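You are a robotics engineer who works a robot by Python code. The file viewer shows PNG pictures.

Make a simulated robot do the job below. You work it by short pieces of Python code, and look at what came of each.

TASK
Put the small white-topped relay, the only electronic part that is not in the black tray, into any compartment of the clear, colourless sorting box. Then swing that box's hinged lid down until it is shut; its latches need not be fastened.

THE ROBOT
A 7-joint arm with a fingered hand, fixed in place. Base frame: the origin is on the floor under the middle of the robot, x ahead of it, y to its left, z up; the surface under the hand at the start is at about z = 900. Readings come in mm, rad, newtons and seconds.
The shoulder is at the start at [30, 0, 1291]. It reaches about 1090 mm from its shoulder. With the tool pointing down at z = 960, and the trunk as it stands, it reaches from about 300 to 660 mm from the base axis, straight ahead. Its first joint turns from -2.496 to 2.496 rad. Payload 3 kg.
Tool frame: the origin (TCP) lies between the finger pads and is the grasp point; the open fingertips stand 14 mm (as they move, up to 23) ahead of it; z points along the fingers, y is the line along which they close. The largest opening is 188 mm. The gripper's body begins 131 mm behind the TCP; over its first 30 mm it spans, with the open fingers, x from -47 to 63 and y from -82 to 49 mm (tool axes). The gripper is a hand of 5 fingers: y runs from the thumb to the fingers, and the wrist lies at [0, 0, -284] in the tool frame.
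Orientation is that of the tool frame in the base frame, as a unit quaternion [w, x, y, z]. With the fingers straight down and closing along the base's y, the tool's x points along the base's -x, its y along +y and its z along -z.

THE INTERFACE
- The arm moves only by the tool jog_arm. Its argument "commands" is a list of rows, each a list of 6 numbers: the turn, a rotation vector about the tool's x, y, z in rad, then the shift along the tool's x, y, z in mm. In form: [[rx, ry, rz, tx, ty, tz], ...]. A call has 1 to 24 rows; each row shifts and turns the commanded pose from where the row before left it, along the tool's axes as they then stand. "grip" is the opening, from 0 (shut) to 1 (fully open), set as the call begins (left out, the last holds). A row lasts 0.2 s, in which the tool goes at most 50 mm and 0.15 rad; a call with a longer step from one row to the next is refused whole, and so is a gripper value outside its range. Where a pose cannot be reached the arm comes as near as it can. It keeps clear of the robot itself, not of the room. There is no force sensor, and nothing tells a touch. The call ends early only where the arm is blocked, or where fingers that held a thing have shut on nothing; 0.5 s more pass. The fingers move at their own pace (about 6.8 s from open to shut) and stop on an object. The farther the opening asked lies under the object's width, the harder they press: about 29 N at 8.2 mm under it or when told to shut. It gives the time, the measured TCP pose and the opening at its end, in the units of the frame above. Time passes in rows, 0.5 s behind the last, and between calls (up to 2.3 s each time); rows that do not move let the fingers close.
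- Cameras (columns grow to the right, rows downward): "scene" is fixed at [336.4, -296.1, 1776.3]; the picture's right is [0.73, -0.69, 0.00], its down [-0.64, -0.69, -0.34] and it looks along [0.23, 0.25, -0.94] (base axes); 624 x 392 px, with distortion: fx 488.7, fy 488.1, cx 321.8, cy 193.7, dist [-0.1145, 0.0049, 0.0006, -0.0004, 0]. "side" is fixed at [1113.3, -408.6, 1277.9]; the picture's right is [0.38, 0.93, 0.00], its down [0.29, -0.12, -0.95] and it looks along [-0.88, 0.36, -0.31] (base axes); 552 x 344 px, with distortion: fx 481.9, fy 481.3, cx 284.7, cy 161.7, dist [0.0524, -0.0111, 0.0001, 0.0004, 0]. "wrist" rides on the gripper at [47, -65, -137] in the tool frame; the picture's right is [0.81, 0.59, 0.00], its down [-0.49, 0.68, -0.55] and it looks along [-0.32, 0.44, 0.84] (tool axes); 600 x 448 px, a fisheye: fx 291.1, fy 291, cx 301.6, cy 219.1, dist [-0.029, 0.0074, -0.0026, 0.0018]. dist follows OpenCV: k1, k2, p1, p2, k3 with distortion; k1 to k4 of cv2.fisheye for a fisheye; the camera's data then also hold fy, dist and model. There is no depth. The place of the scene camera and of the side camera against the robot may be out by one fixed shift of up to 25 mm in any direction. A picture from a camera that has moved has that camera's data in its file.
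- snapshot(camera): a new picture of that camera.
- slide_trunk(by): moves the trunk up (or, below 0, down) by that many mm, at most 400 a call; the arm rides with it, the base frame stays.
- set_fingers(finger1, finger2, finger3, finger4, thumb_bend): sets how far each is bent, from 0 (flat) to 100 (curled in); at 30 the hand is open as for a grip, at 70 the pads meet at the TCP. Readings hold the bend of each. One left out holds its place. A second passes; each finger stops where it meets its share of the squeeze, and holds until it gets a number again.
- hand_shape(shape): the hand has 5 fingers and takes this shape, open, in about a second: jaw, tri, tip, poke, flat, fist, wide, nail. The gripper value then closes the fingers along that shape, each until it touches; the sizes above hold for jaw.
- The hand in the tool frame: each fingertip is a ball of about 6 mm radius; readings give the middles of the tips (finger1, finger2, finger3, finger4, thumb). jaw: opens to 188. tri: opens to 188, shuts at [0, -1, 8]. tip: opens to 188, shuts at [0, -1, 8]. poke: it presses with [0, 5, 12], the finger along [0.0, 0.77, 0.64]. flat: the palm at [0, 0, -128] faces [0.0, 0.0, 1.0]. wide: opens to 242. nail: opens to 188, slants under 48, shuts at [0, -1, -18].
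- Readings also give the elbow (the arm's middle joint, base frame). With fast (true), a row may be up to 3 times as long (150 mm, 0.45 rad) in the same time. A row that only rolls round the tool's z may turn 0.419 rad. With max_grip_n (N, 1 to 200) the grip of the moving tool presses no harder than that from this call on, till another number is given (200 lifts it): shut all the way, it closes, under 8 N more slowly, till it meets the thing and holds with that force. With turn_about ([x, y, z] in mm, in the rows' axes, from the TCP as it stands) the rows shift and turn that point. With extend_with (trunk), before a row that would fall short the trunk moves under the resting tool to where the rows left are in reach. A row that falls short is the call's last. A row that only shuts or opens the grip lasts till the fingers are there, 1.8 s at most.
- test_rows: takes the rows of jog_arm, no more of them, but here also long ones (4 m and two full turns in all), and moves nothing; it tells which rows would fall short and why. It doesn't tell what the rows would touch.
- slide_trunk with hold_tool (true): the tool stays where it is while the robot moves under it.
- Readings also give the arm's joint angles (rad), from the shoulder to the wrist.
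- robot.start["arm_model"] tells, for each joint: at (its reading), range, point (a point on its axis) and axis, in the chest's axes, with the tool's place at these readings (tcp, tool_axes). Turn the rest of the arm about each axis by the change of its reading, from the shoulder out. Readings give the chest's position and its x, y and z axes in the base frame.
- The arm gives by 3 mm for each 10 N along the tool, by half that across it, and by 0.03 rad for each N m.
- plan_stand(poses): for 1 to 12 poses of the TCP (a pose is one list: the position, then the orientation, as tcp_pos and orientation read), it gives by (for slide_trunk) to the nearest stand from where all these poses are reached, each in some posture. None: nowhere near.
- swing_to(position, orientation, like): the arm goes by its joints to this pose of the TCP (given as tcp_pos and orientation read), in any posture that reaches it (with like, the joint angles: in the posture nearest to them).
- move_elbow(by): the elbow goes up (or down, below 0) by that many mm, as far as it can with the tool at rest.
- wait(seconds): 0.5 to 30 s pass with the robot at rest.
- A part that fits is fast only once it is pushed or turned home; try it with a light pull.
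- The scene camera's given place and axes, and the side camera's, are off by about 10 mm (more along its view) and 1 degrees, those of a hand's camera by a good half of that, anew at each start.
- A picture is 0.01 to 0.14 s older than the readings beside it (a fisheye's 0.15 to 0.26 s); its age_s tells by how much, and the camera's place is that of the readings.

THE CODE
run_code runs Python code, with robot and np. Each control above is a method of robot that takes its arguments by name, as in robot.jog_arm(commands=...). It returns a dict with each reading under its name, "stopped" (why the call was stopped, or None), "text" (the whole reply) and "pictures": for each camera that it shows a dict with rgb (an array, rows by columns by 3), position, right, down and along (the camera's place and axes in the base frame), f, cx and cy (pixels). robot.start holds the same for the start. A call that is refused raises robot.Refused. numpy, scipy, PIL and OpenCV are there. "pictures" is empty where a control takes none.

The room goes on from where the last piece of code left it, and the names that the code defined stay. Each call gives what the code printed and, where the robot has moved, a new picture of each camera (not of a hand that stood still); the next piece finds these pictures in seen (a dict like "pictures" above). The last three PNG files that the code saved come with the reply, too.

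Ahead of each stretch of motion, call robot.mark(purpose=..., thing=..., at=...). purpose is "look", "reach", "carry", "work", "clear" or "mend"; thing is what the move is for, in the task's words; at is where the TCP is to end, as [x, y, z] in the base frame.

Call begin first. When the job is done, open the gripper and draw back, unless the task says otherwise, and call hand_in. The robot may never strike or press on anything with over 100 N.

Request:
begin()

```text
The code runs in /workdir/runs/start0.
time: 0.0
tcp_pos: [415.6, 144.1, 1210.6]
orientation: [0.0, 0.0, 1.0, 0.0]
finger_gap: 187.8
shape: jaw
bend: [30.0, 30.0, 30.0, 30.0, 30.0]
fingertips: [[95.4, -31.1, 8.4], [59.1, 80.7, 7.7], [-59.0, 79.7, 8.5], [-94.9, -31.0, 7.9], [0.2, -100.1, 7.9]]
joint angles: [-0.419, 0.157, 0.089, 0.461, -0.215, 0.276, -1.089]
elbow: [294.5, 78.3, 1682.9]
trunk travel left (down, up): [-400.0, 90.0]
chest position: [0.5, -0.6, 1376.5]
chest axes: [[1.0, -0.0004, 0.0], [0.0004, 1.0, 0.0], [0.0, 0.0, 1.0]]
at 0 s; pictures: scene, wrist, side
```

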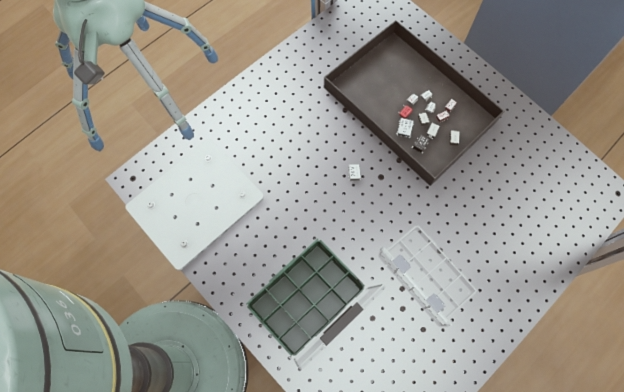

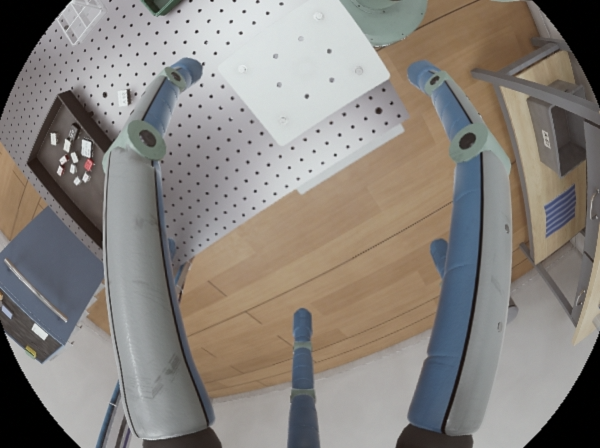

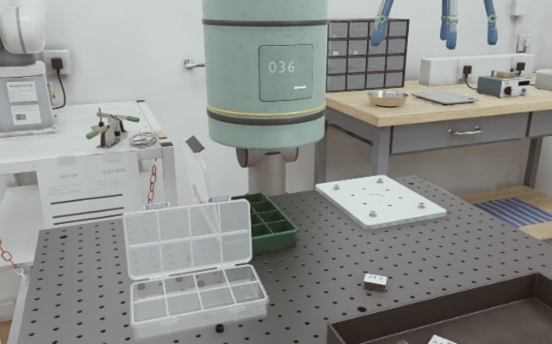

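```python
from PIL import Image
import cv2, json
print(robot.start.keys())
for k,v in robot.start.items():
    if k not in('pictures','text'): print(k,v)
P0=robot.start['pictures']
for c in P0:
    print(c,{k:v for k,v in P0[c].items() if k!='rgb'})
def crop(pic,box,s,name):
    im=Image.fromarray(pic['rgb'] if isinstance(pic,dict) else pic).crop(box)
    im=im.resize((im.width*s,im.height*s),Image.BICUBIC); im.save(name)
crop(P0['scene'],(330,140,510,350),5,'a.png')
crop(P0['side'],(100,120,410,344),4,'b.png')
crop(P0['wrist'],(0,0,300,224),4,'c.png')
```

```text
dict_keys(['stopped', 'text', 'time', 'tcp_pos', 'orientation', 'finger_gap', 'shape', 'bend', 'fingertips', 'joint angles', 'elbow', 'trunk travel left (down, up)', 'chest position', 'chest axes', 'pictures', 'arm_model'])
stopped None
time 0.0
tcp_pos [415.6, 144.1, 1210.6]
orientation [0.0, 0.0, 1.0, 0.0]
finger_gap 187.8
shape jaw
bend [30.0, 30.0, 30.0, 30.0, 30.0]
fingertips [[95.4, -31.1, 8.4], [59.1, 80.7, 7.7], [-59.0, 79.7, 8.5], [-94.9, -31.0, 7.9], [0.2, -100.1, 7.9]]
joint angles [-0.419, 0.157, 0.089, 0.461, -0.215, 0.276, -1.089]
elbow [294.5, 78.3, 1682.9]
trunk travel left (down, up) [-400.0, 90.0]
chest position [0.5, -0.6, 1376.5]
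chest axes [[1.0, -0.0004, 0.0], [0.0004, 1.0, 0.0], [0.0, 0.0, 1.0]]
arm_model {'at': [-0.41818, 0.15691, 0.08884, 0.46164, -0.21415, 0.27663, -1.08821], 'range': [[-2.46091, 2.46091], [-0.41888, 0.64577], [-0.62832, 0.62832], [-0.29671, 0.64577], [-2.86234, 2.86234], [-0.68068, 0.68068], [-3.00197, 3.00197]], 'point': [[30.0, 0.0, -85.0], [55.7, 11.4, 117.5], [108.1, 28.8, 225.4], [295.9, 80.8, 306.9], [335.5, 101.6, 266.0], [415.2, 143.5, 118.1], [415.2, 143.5, 58.1]], 'axis': [[0.0, 0.0, -1.0], [-1.2181, 2.7416, 0.0], [1.6291, 0.7238, -0.9067], [-1.3059, 3.728, 0.6298], [0.6533, 0.3429, -0.675], [-1.3926, 2.6572, 0.0019], [-0.0002, 0.0006, -1.0]], 'slides': [False, False, False, False, False, False, False], 'tcp': [415.1, 143.6, -165.8], 'tool_axes': [[-1.0, -0.0002, 0.0002], [-0.0002, 1.0, 0.0006], [-0.0002, 0.0006, -1.0]]}
scene {'position': array([ 336.4, -296.1, 1776.3]), 'right': array([ 0.7285, -0.6851,  0.    ]), 'down': array([-0.6442, -0.685 , -0.3402]), 'along': array([ 0.2331,  0.2478, -0.9403]), 'f': 488.7, 'cx': 321.8, 'cy': 193.7, 'fy': 488.1, 'dist': array([-0.1145,  0.0049,  0.0006, -0.0004,  0.    ]), 'model': 'radial', 'age_s': 0.025}
wrist {'position': array([ 369.1,   76.5, 1346.8]), 'right': array([-8.078e-01,  5.896e-01,  1.000e-04]), 'down': array([0.4937, 0.6763, 0.5467]), 'along': array([ 0.3222,  0.4417, -0.8374]), 'f': 291.1, 'cx': 301.6, 'cy': 219.1, 'fy': 291.0, 'dist': array([-0.029 ,  0.0074, -0.0026,  0.0018]), 'model': 'fisheye', 'age_s': 0.234}
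side {'position': array([1113.3, -408.6, 1277.9]), 'right': array([0.3759, 0.9267, 0.    ]), 'down': array([ 0.2865, -0.1162, -0.951 ]), 'along': array([-0.8813,  0.3574, -0.3091]), 'f': 481.9, 'cx': 284.7, 'cy': 161.7, 'fy': 481.3, 'dist': array([ 0.0524, -0.0111,  0.0001,  0.0004,  0.    ]), 'model': 'radial', 'age_s': 0.029}
at 0 s; pictures: a.png, b.png, c.png
```

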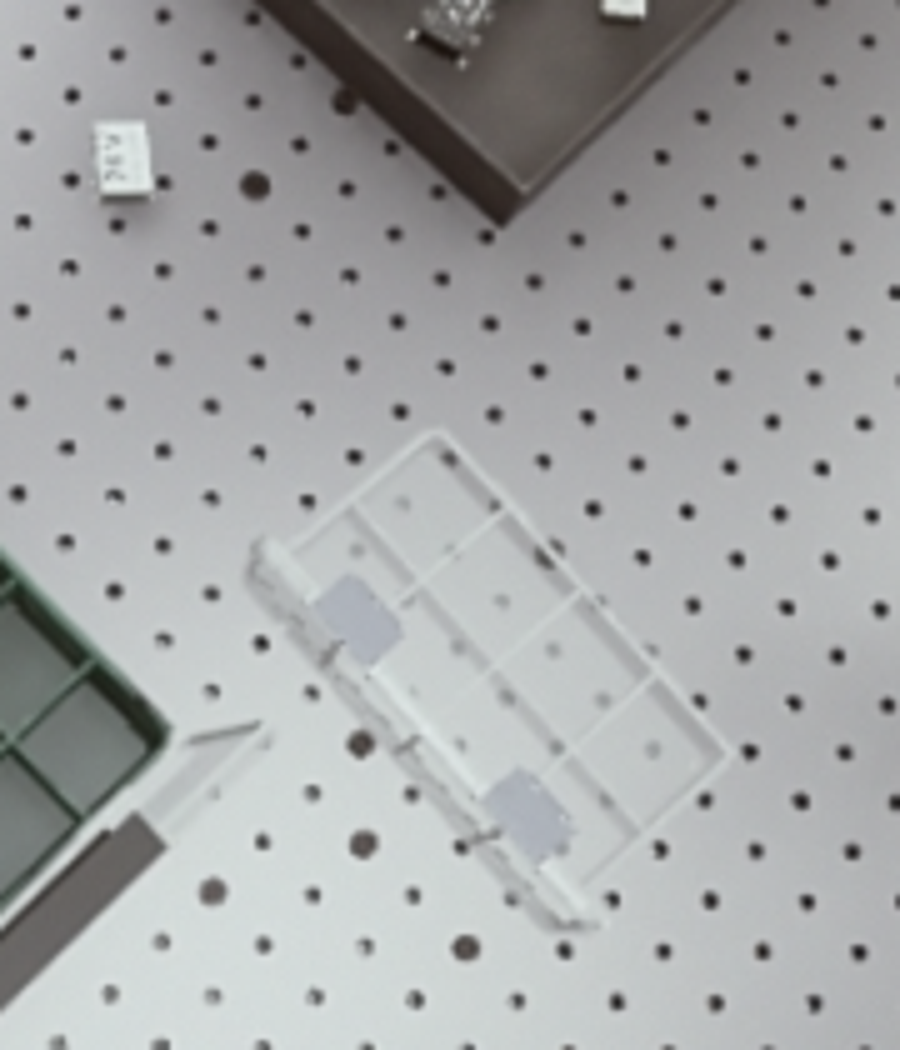

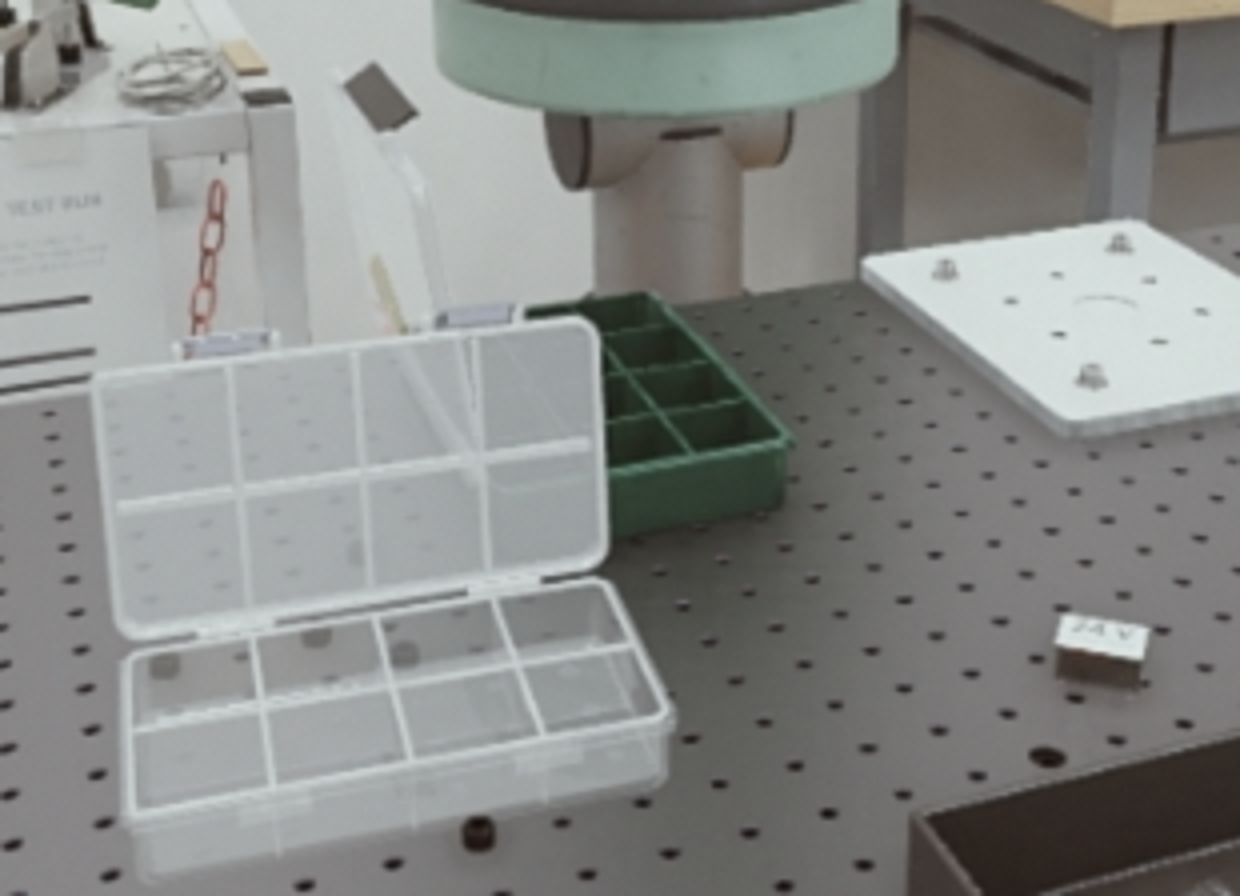

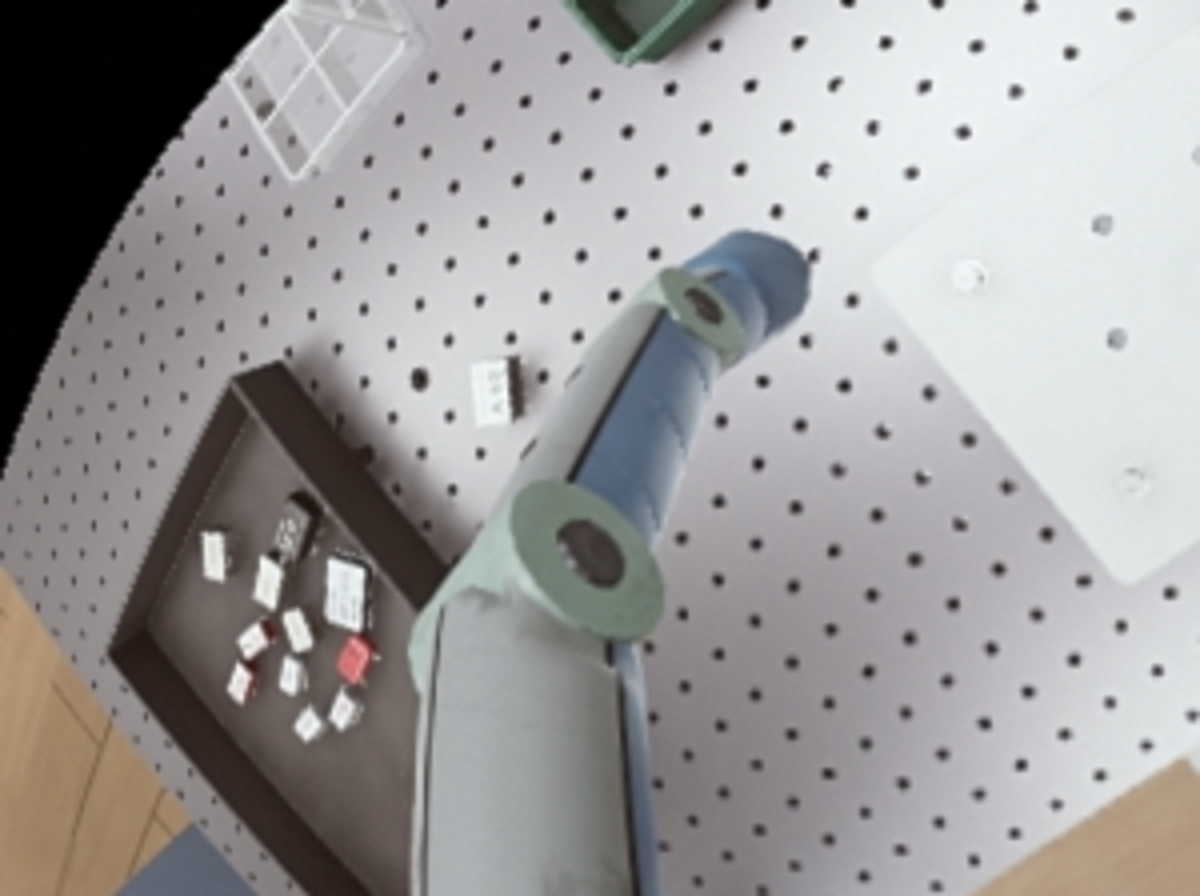

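```python
from scipy.spatial.transform import Rotation as Rot
from scipy.optimize import least_squares
def KD(p): return np.array([[p['f'],0,p['cx']],[0,p['fy'],p['cy']],[0,0,1.]]), np.array(p['dist'],float)
def Rc(p):
    M=np.array([p['right'],p['down'],p['along']],float)
    u,s,vt=np.linalg.svd(M); return u@vt
def proj(p,X):
    X=np.atleast_2d(np.array(X,float)); Xc=(X-p['position'])@Rc(p).T
    K,D=KD(p)
    if p['model']=='fisheye':
        r=np.hypot(Xc[:,0],Xc[:,1]); th=np.arctan2(r,Xc[:,2])
        td=th*(1+D[0]*th**2+D[1]*th**4+D[2]*th**6+D[3]*th**8)
        s=td/np.maximum(r,1e-9)
        return np.c_[K[0,0]*Xc[:,0]*s+K[0,2],K[1,1]*Xc[:,1]*s+K[1,2]]
    x=Xc[:,0]/Xc[:,2];y=Xc[:,1]/Xc[:,2];r2=x*x+y*y
    k=1+D[0]*r2+D[1]*r2**2+D[4]*r2**3
    xd=x*k+2*D[2]*x*y+D[3]*(r2+2*x*x); yd=y*k+D[2]*(r2+2*y*y)+2*D[3]*x*y
    return np.c_[K[0,0]*xd+K[0,2],K[1,1]*yd+K[1,2]]
def rays(p,uv):
    uv=np.atleast_2d(np.array(uv,float)); K,D=KD(p)
    if p['model']=='fisheye':
        x=(uv[:,0]-K[0,2])/K[0,0]; y=(uv[:,1]-K[1,2])/K[1,1]; td=np.hypot(x,y); th=td.copy()
        for i in range(20):
            f=th*(1+D[0]*th**2+D[1]*th**4+D[2]*th**6+D[3]*th**8)-td
            th-=f/(1+3*D[0]*th**2+5*D[1]*th**4+7*D[2]*th**6+9*D[3]*th**8)
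        s=np.sin(th)/np.maximum(td,1e-9); d=np.c_[x*s,y*s,np.cos(th)]
    else:
        n=cv2.undistortPointsIter(uv.reshape(-1,1,2),K,D,None,None,(3,50,1e-9)).reshape(-1,2)
        d=np.c_[n,np.ones(len(n))]; d/=np.linalg.norm(d,axis=1)[:,None]
    return d@Rc(p)
def onz(p,uv,z):
    d=rays(p,uv); t=(z-p['position'][2])/d[:,2]; return p['position']+d*t[:,None]
def tri(obs):
    A=np.zeros((3,3));b=np.zeros(3)
    for p,uv in obs:
        d=rays(p,uv)[0];M=np.eye(3)-np.outer(d,d);A+=M;b+=M@p['position']
    X=np.linalg.solve(A,b); return X,[ (proj(p,X)[0]-uv).round(1) for p,uv in obs]
def rect(p,z,xr,yr,s):
    xs=np.arange(xr[1],xr[0],-1/s); ys=np.arange(yr[1],yr[0],-1/s)
    X,Y=np.meshgrid(xs,ys,indexing='ij')
    uv=proj(p,np.c_[X.ravel(),Y.ravel(),np.full(X.size,z)]).astype(np.float32)
    return cv2.remap(p['rgb'],uv[:,0].reshape(X.shape),uv[:,1].reshape(X.shape),cv2.INTER_CUBIC)
for c,n in (('scene','a'),('side','b'),('wrist','c')):
    Image.fromarray(rect(P0[c],900,(200,850),(-500,300),1.25)).save(n+'.png')
print(onz(P0['scene'],[354.5,171.5],912),onz(P0['side'],[375.3,279],912),onz(P0['wrist'],[122.5,97.5],912))
print(tri([(P0['scene'],[354.5,171.5]),(P0['side'],[375.3,279]),(P0['wrist'],[122.5,97.5])]))
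```

```text
[[627.22744537 -78.23852607 912.        ]] [[610.6132695  -67.89834944 912.        ]] [[635.35526559 -67.9544683  912.        ]]
(array([626.55198096, -73.90347196, 919.33910018]), [array([-1.6, -2.8]), array([2.9, 2.1]), array([-1.4, -5.1])])
at 0 s; pictures: a.png, b.png, c.png
```

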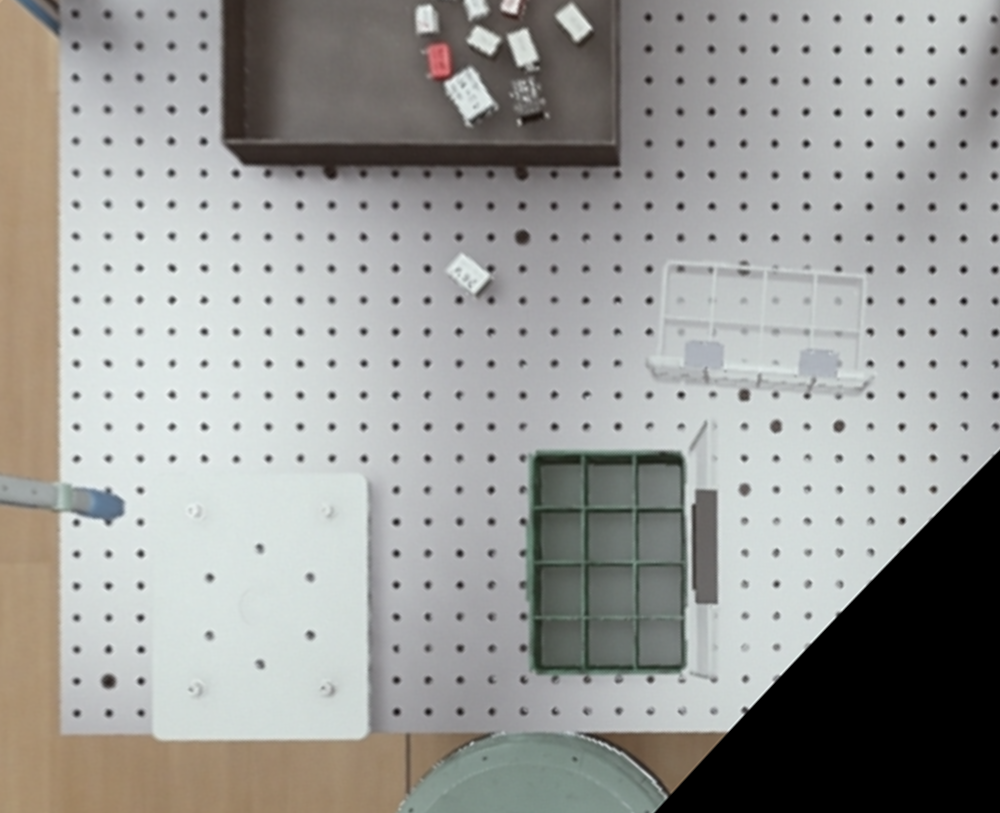

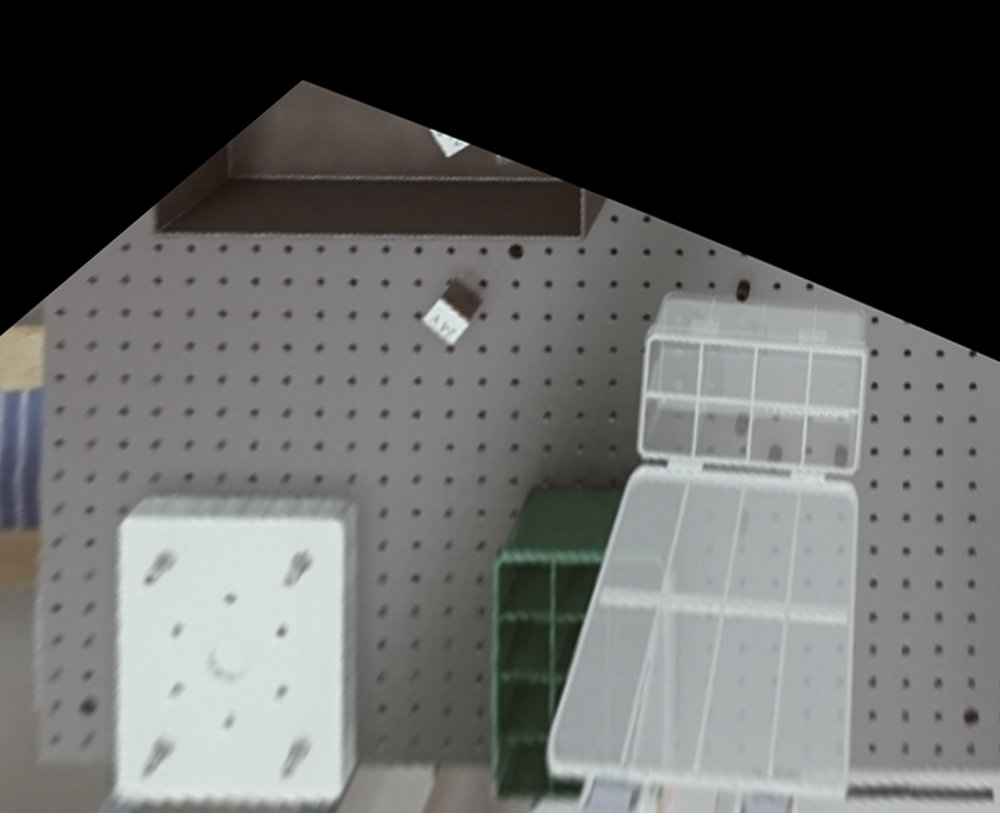

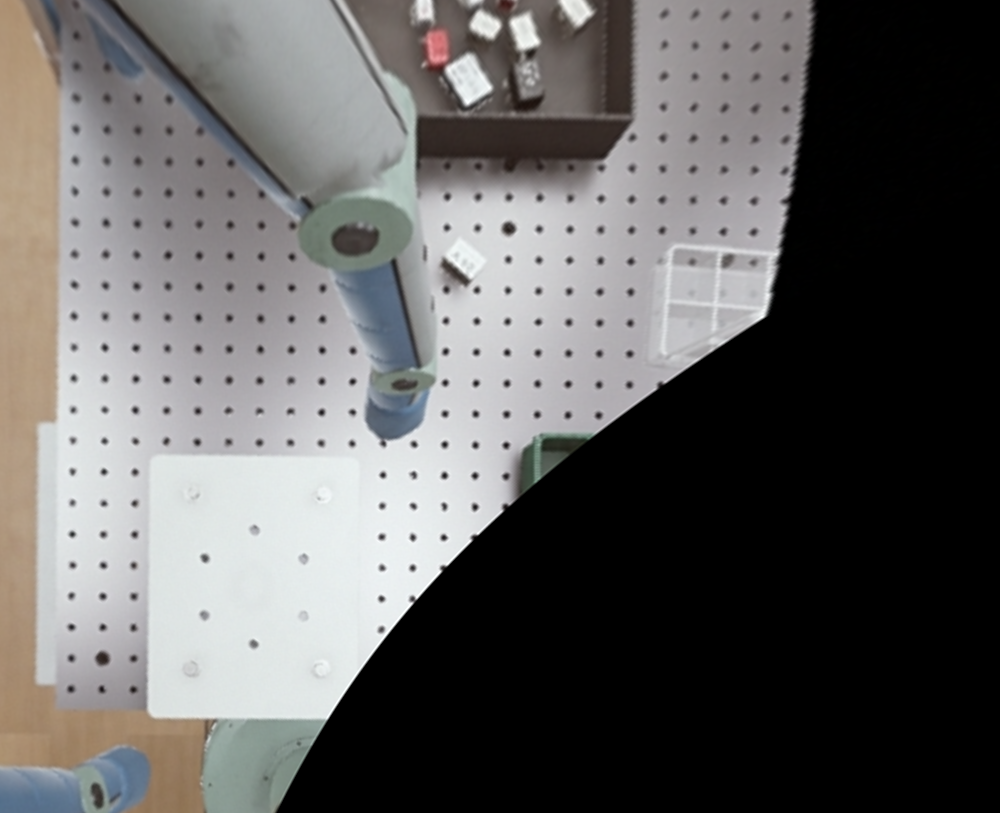

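```python
from scipy import ndimage as ndi
def holes(p,s1=1.0,s2=3.0,thr=6):
    g=cv2.cvtColor(p['rgb'],cv2.COLOR_RGB2GRAY).astype(float)
    d=ndi.gaussian_filter(g,s2)-ndi.gaussian_filter(g,s1)
    mx=(d==ndi.maximum_filter(d,5))&(d>thr)
    out=[]
    for v,u in zip(*np.nonzero(mx)):
        if u<3 or v<3 or u>g.shape[1]-4 or v>g.shape[0]-4: continue
        w=d[v-1:v+2,u-1:u+2]
        gx=(w[1,2]-w[1,0])/2;gy=(w[2,1]-w[0,1])/2
        H=np.array([[w[1,2]+w[1,0]-2*w[1,1],(w[2,2]+w[0,0]-w[0,2]-w[2,0])/4],[0,w[2,1]+w[0,1]-2*w[1,1]]]);H[1,0]=H[0,1]
        e=np.linalg.eigvalsh(H)
        if e[1]>=0 or e[0]/e[1]>5: continue
        o=-np.linalg.solve(H,[gx,gy])
        if abs(o).max()>1: continue
        out.append([u+o[0],v+o[1]])
    return np.array(out)
def moved(p,x):
    q=dict(p); R=Rot.from_rotvec(x[:3]).as_matrix(); M=Rc(p)@R.T
    q['right'],q['down'],q['along']=M; q['position']=np.array(p['position'])+x[3:6]; return q
G0=np.array([660.,-115.,900.])
def fitgrid(p,uv0,H,ij0=(0,0),pitch=25.):
    # camera in grid frame (origin bolt at G0)
    x=np.zeros(6); c=G0+np.r_[np.array(ij0)*pitch,0]; x[3:]=c-onz(p,uv0,900)[0]
    for rad in (60,90,130,180,250,350,500,700):
        q=moved(p,x); d=rays(q,H); ok=d[:,2]<-0.1
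        X=onz(q,H,900); ij=np.round((X-G0)[:,:2]/pitch); Y=np.c_[G0[:2]+ij*pitch,np.full(len(ij),900)]
        e=np.linalg.norm(proj(q,Y)-H,axis=1)
        m=ok&(np.linalg.norm(X-c,axis=1)<rad)&(np.linalg.norm(X-Y,axis=1)<6)&((e<1.2)|(rad<200))
        f=lambda x: np.r_[(proj(moved(p,x),Y[m])-H[m]).ravel()/0.3,x[:3]/0.03,x[3:]/30]
        x=least_squares(f,x,loss='soft_l1').x
    q=moved(p,x); e=np.linalg.norm(proj(q,Y)-H,axis=1); m&=e<0.7
    print(m.sum(),np.sqrt((e[m]**2).mean()),np.degrees(x[:3]).round(2),x[3:].round(1))
    return q,ij[m],H[m]
Hs={c:holes(P0[c]) for c in P0}
fit={}
for c,uv in (('scene',[380.7,176.7]),('side',[361.3,308.8]),('wrist',[104.5,94.5])):
    fit[c]=fitgrid(P0[c],uv,Hs[c])
for c,n in (('scene','a'),('side','b'),('wrist','c')):
    im=cv2.resize(P0[c]['rgb'],None,fx=2,fy=2,interpolation=cv2.INTER_CUBIC)
    for u,v in fit[c][2]: cv2.circle(im,(int(u*2+1),int(v*2+1)),5,(255,0,0),1)
    R=Rot.from_quat([0,1,0,0]).as_matrix()
    T=np.array(robot.start['fingertips'])@R.T+robot.start['tcp_pos']
    for u,v in proj(P0[c],T): cv2.circle(im,(int(u*2+1),int(v*2+1)),4,(255,255,0),-1)
    for u,v in proj(fit[c][0],T): cv2.circle(im,(int(u*2+1),int(v*2+1)),4,(0,255,0),-1)
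    Image.fromarray(im).save(n+'.png')
```

```text
606 0.15827493733560222 [-0.89 -0.24 -0.2 ] [-1.  19.4 -8.6]
263 0.20071199054132813 [ 0.15 -0.21  0.32] [ -9.   11.7 -15.2]
285 0.15513357661062 [-0.45  0.21  0.49] [-10.6  -5.5   4.7]
at 0 s; pictures: a.png, b.png, c.png
```

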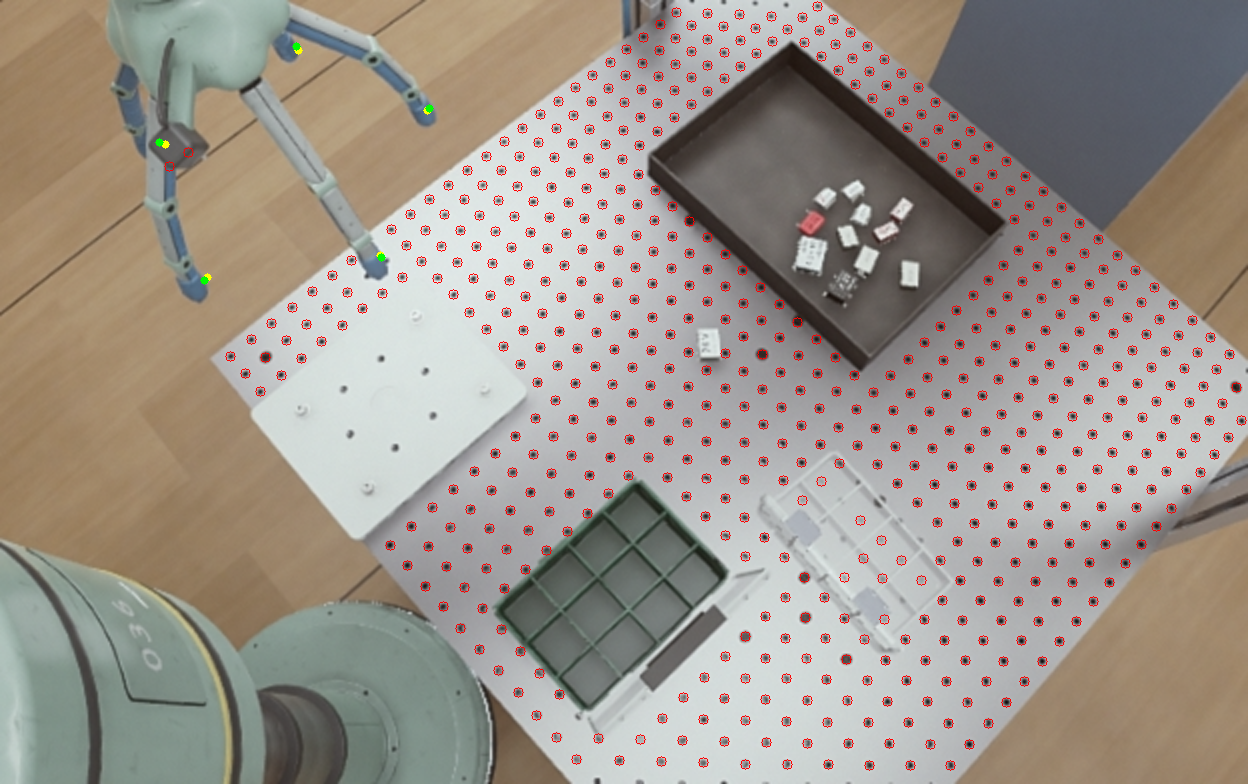

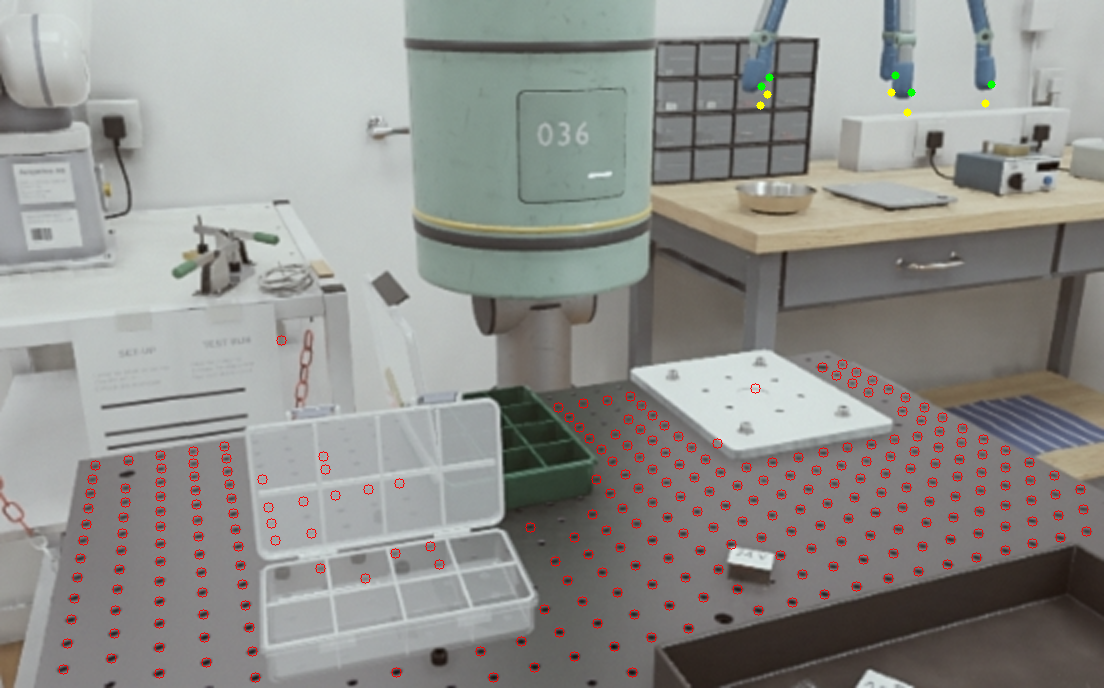

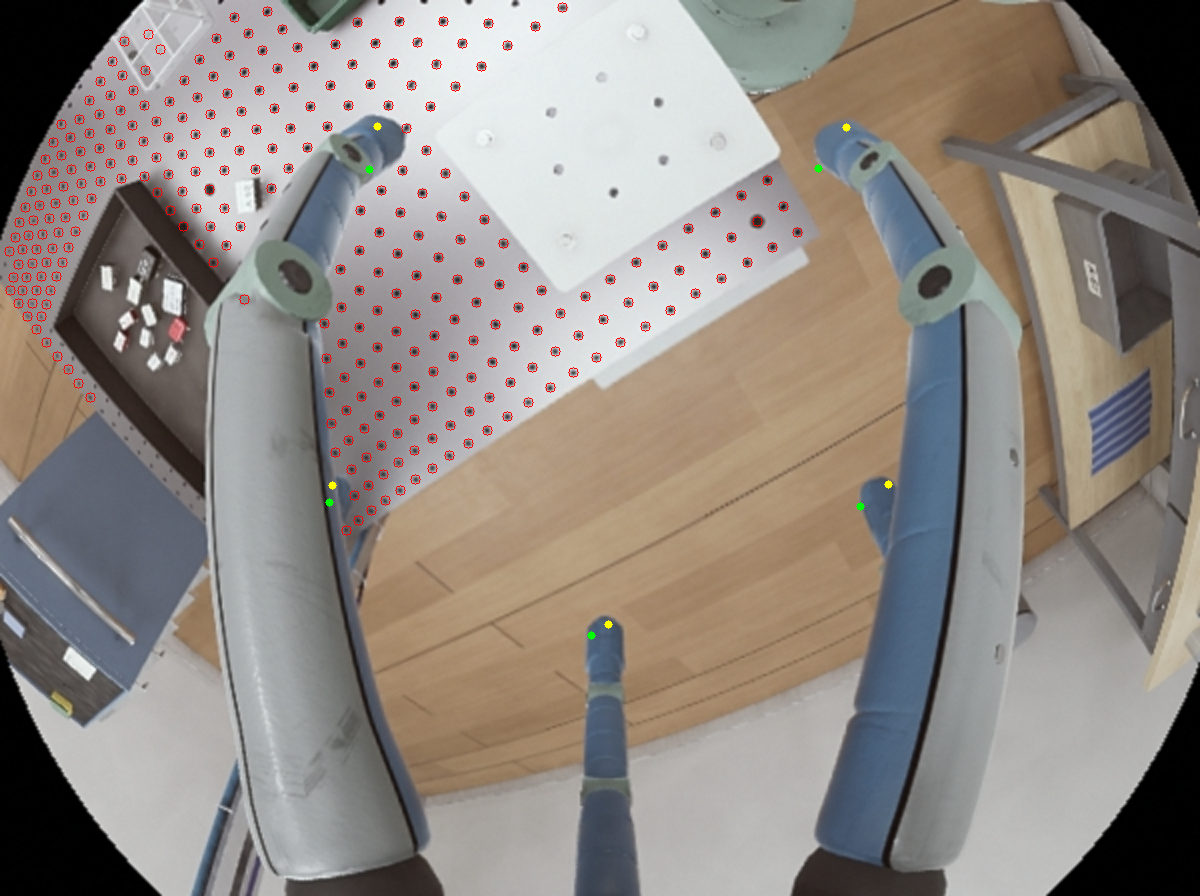

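```python
def avg(cam,n=6):
    ps=[robot.snapshot(camera=cam)['pictures'][cam] for i in range(n)]
    q=dict(ps[-1]); q['rgb']=np.mean([p['rgb'].astype(float) for p in ps],0).round().astype(np.uint8); return q
A0={c:avg(c) for c in P0}
print(robot.snapshot(camera='scene')['text'])
def crop(pic,box,s,name,pts=None,lines=None,stretch=False,grid=10):
    a=pic['rgb'][box[1]:box[3],box[0]:box[2]]
    if stretch:
        lo,hi=stretch if isinstance(stretch,tuple) else np.percentile(a,[3,99.8]); a=np.clip((a.astype(float)-lo)/(hi-lo)*255,0,255).astype(np.uint8)
    im=cv2.resize(a,None,fx=s,fy=s,interpolation=cv2.INTER_CUBIC)
    T=lambda u,v:(int(round((u-box[0]+.5)*s-.5)),int(round((v-box[1]+.5)*s-.5)))
    if grid:
        for u in range((box[0]//grid+1)*grid,box[2],grid):
            x=T(u,0)[0]; cv2.line(im,(x,0),(x,8),(255,0,0),1); cv2.putText(im,str(u),(x-12,20),0,0.4,(255,0,0),1)
        for v in range((box[1]//grid+1)*grid,box[3],grid):
            y=T(0,v)[1]; cv2.line(im,(0,y),(8,y),(255,0,0),1); cv2.putText(im,str(v),(10,y+4),0,0.4,(255,0,0),1)
    if pts is not None:
        for u,v in pts: cv2.circle(im,T(u,v),3,(255,0,0),-1)
    if lines is not None:
        for L in lines:
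            for a_,b_ in zip(L[:-1],L[1:]): cv2.line(im,T(*a_),T(*b_),(255,40,0),1)
    Image.fromarray(im).save(name)
crop(A0['scene'],(370,215,485,335),9,'a.png',stretch=(130,235))
crop(A0['side'],(115,190,280,344),7,'b.png',stretch=True)
crop(A0['side'],(350,262,400,302),16,'c.png')
```

```text
taken
at 0 s; pictures: a.png, b.png, c.png
```

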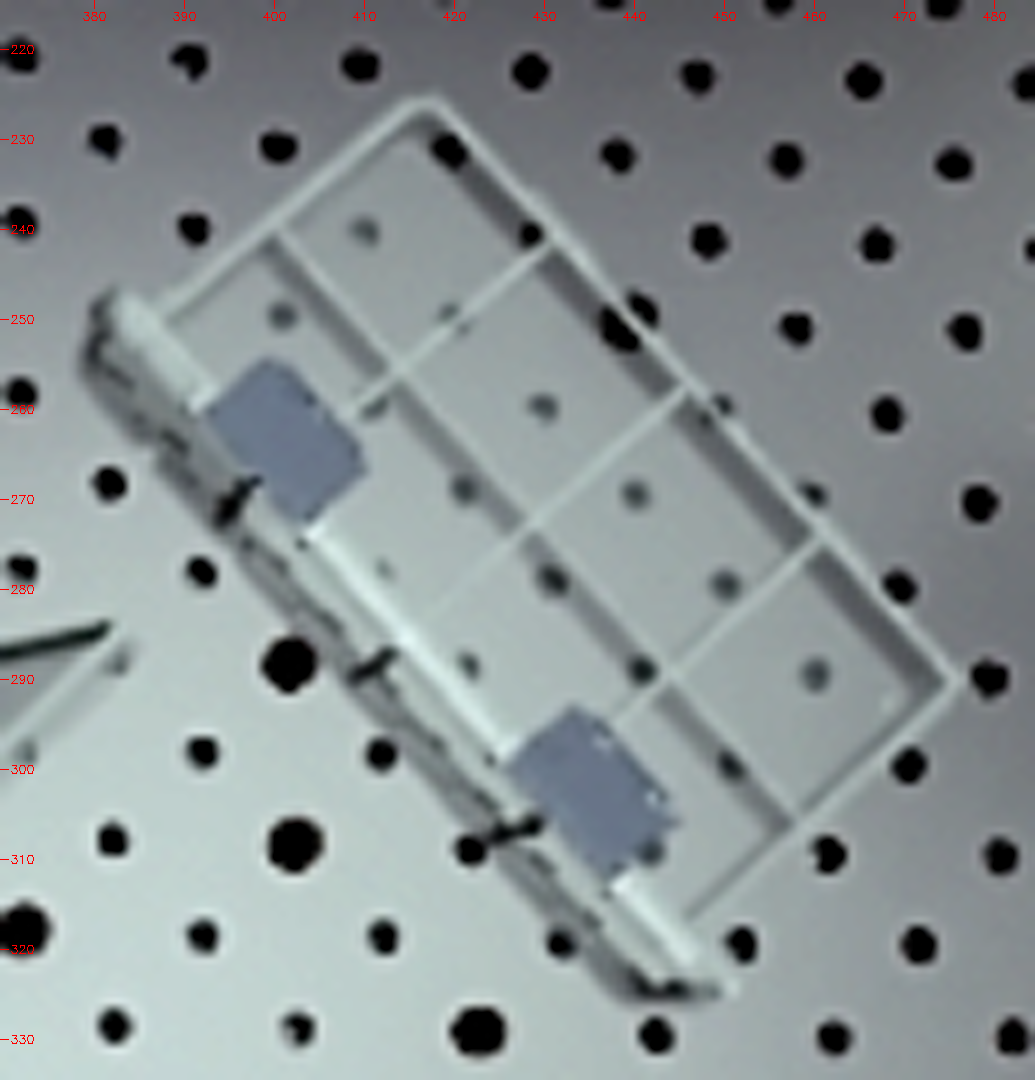

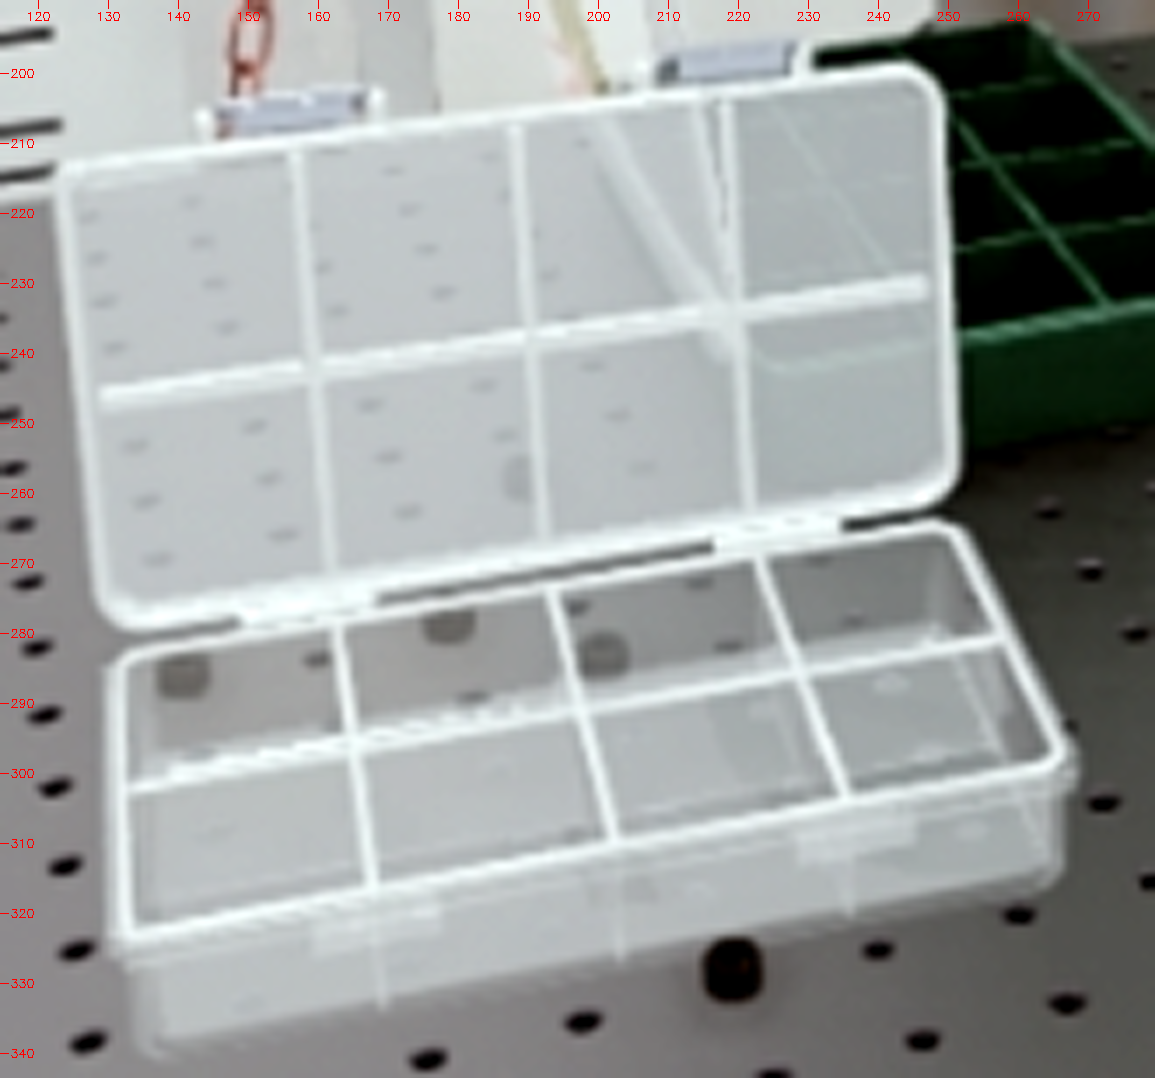

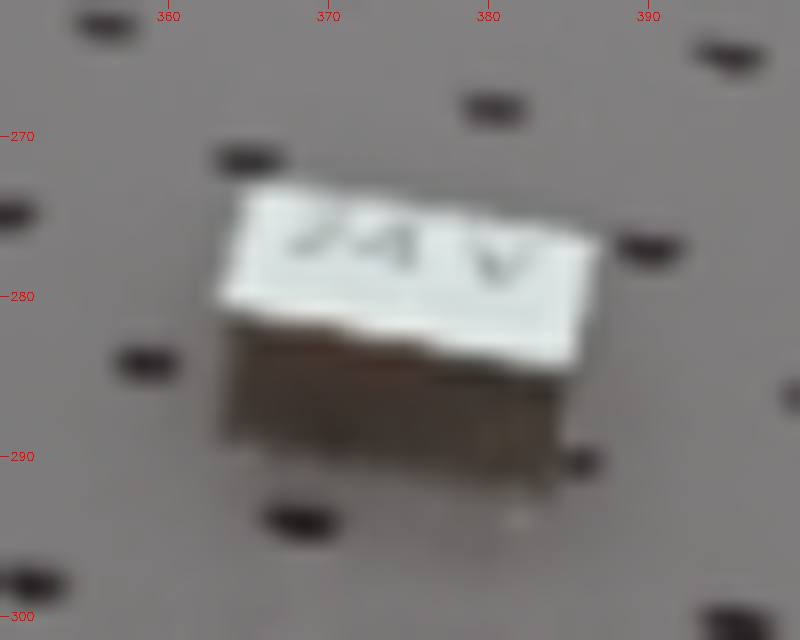

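```python
np.set_printoptions(precision=2,suppress=True,linewidth=160)
for c,uv in (('scene',[380.7,176.7]),('side',[361.3,308.8]),('wrist',[104.5,94.5])):
    fit[c]=fitgrid(A0[c],uv,holes(A0[c]))
Gs,Gd,Gw=[fit[c][0] for c in('scene','side','wrist')]
pairs={'f1':([431.3,241.3],[235.7,303.6]),'f2':([446,257.5],[202.5,309.8]),'f3':([461,274],[168,316.5]),
'm0':([399.8,239.5],[258,281]),'m1':([414,255.8],[229,285.5]),'m2':([428.6,272.3],[197.6,290.7]),'m3':([443.6,289.3],[165.3,296.2]),'m4':([458.3,306],[131.5,302.3]),
'lt2':([414.2,286],[188,206.3]),'lt1':([398.5,267.5],[218,202.5]),'lt3':([430,306],[157,210])}
BP={}
for k,(a,b) in pairs.items():
    BP[k]=tri([(Gs,a),(Gd,b)]); print(k,*BP[k])
zt=np.mean([BP[k][0][2] for k in('f1','f2','f3','m1','m2','m3')])
print('back',onz(Gd,[[222.8,268.3],[193.3,273],[162.8,278.5]],zt))
print('corners',onz(Gd,[[251,264],[268,298.5],[132.5,323.5],[131.2,283.5]],zt))
crop(A0['scene'],(340,157,370,187),24,'a.png',grid=5)
crop(A0['wrist'],(108,83,138,113),24,'b.png',grid=5)
crop(A0['side'],(360,0,510,60),8,'c.png')
```

```text
606 0.15914004021040656 [-0.89 -0.24 -0.2 ] [-1.  19.4 -8.6]
262 0.20096044382321357 [ 0.15 -0.21  0.32] [ -9.   11.7 -15.2]
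285 0.15427675204392463 [-0.45  0.21  0.48] [-10.6  -5.5   4.7]
f1 [ 628.29 -268.08  925.86] [array([-0.1, -0.2]), array([-0.3,  0.1])]
f2 [ 625.62 -306.59  925.8 ] [array([-0., -0.]), array([-0.,  0.])]
f3 [ 623.13 -345.13  925.61] [array([0., 0.]), array([ 0.1, -0. ])]
m0 [ 589.87 -227.03  924.43] [array([-0., -0.]), array([-0.,  0.])]
m1 [ 586.74 -264.69  924.8 ] [array([-0.1, -0.1]), array([-0.2,  0. ])]
m2 [ 583.84 -303.23  924.97] [array([0.1, 0.1]), array([ 0.2, -0. ])]
m3 [ 581.01 -341.81  925.04] [array([0.1, 0.1]), array([ 0.2, -0. ])]
m4 [ 578.32 -379.88  924.73] [array([0.3, 0.3]), array([ 0.7, -0.1])]
lt2 [ 525.62 -299.17 1013.7 ] [array([-0., -0.]), array([-0.1,  0. ])]
lt1 [ 528.84 -261.31 1014.28] [array([-0.3, -0.5]), array([-0.6,  0.1])]
lt3 [ 521.11 -337.46 1012.9 ] [array([-0., -0.]), array([-0.,  0.])]
back [[ 544.56 -261.28  925.34]
 [ 541.7  -300.2   925.34]
 [ 540.32 -339.1   925.34]]
corners [[ 547.79 -222.79  925.34]
 [ 631.95 -228.61  925.34]
 [ 620.63 -383.13  925.34]
 [ 537.21 -377.49  925.34]]
at 0 s; pictures: a.png, b.png, c.png
```

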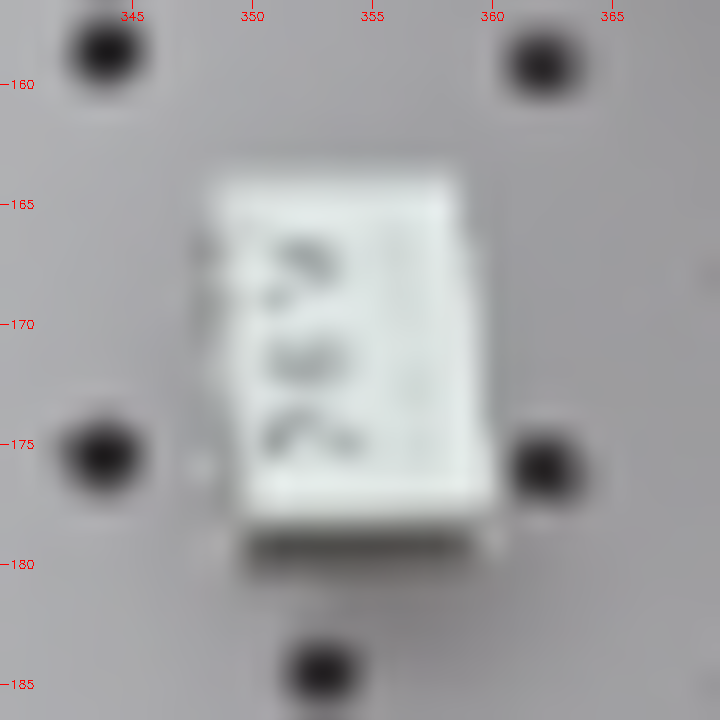

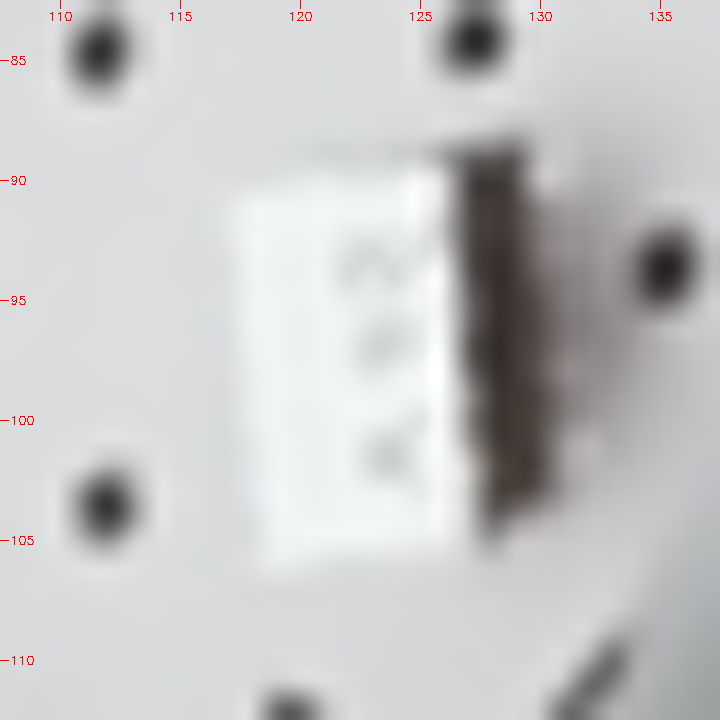

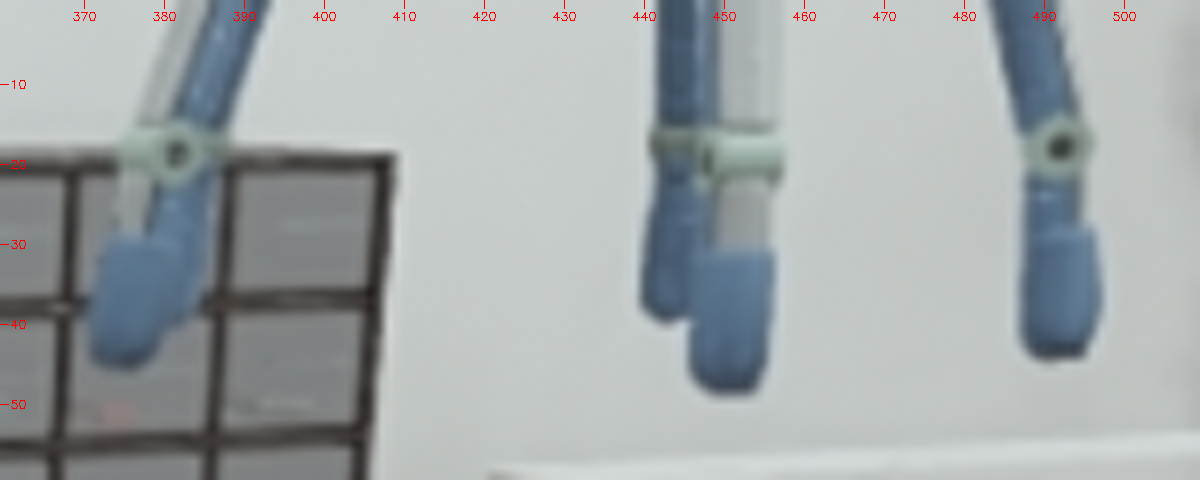

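```python
rs=[(349.8,178.2),(348.2,163.7),(358.5,163.6),(360.3,178)]
rd=[(364.8,272.6),(387,276),(385.5,284.5),(363.2,280.6)]
rw=[(126.3,89),(127.5,105),(118.5,106.5),(117,90.5)]
RC=[]
for a,b,c in zip(rs,rd,rw):
    X,e=tri([(Gs,a),(Gd,b),(Gw,c)]);RC.append(X);print(X,e)
RC=np.array(RC);print(RC.mean(0))
L=(RC[1]-RC[0]+RC[2]-RC[3])/2;W=(RC[3]-RC[0]+RC[2]-RC[1])/2
print(L,np.linalg.norm(L),np.degrees(np.arctan2(L[1],L[0])),W,np.linalg.norm(W),np.degrees(np.arctan2(W[1],W[0])))
crop(A0['scene'],(40,0,230,160),6,'a.png')
crop(A0['scene'],(270,260,400,380),8,'b.png',stretch=(100,235))
crop(A0['side'],(170,125,310,260),7,'c.png',stretch=(120,235))
```

```text
[609.28 -80.33 915.31] [array([-0.2,  0.2]), array([0.4, 0.1]), array([-0.3, -0.1])]
[627.55 -57.73 915.79] [array([-0.1,  0.3]), array([ 0.1, -0. ]), array([-0.1,  0.3])]
[643.15 -70.3  914.95] [array([ 0.1, -0.1]), array([-0. , -0.1]), array([ 0.1, -0.1])]
[624.93 -92.96 914.93] [array([-0. , -0.3]), array([-0.2,  0.1]), array([ 0. , -0.2])]
[626.23 -75.33 915.25]
[18.24 22.63  0.25] 29.06933867557351 51.12340130476896 [ 15.63 -12.6   -0.61] 20.081766828788048 -38.87756482046944
at 0 s; pictures: a.png, b.png, c.png
```

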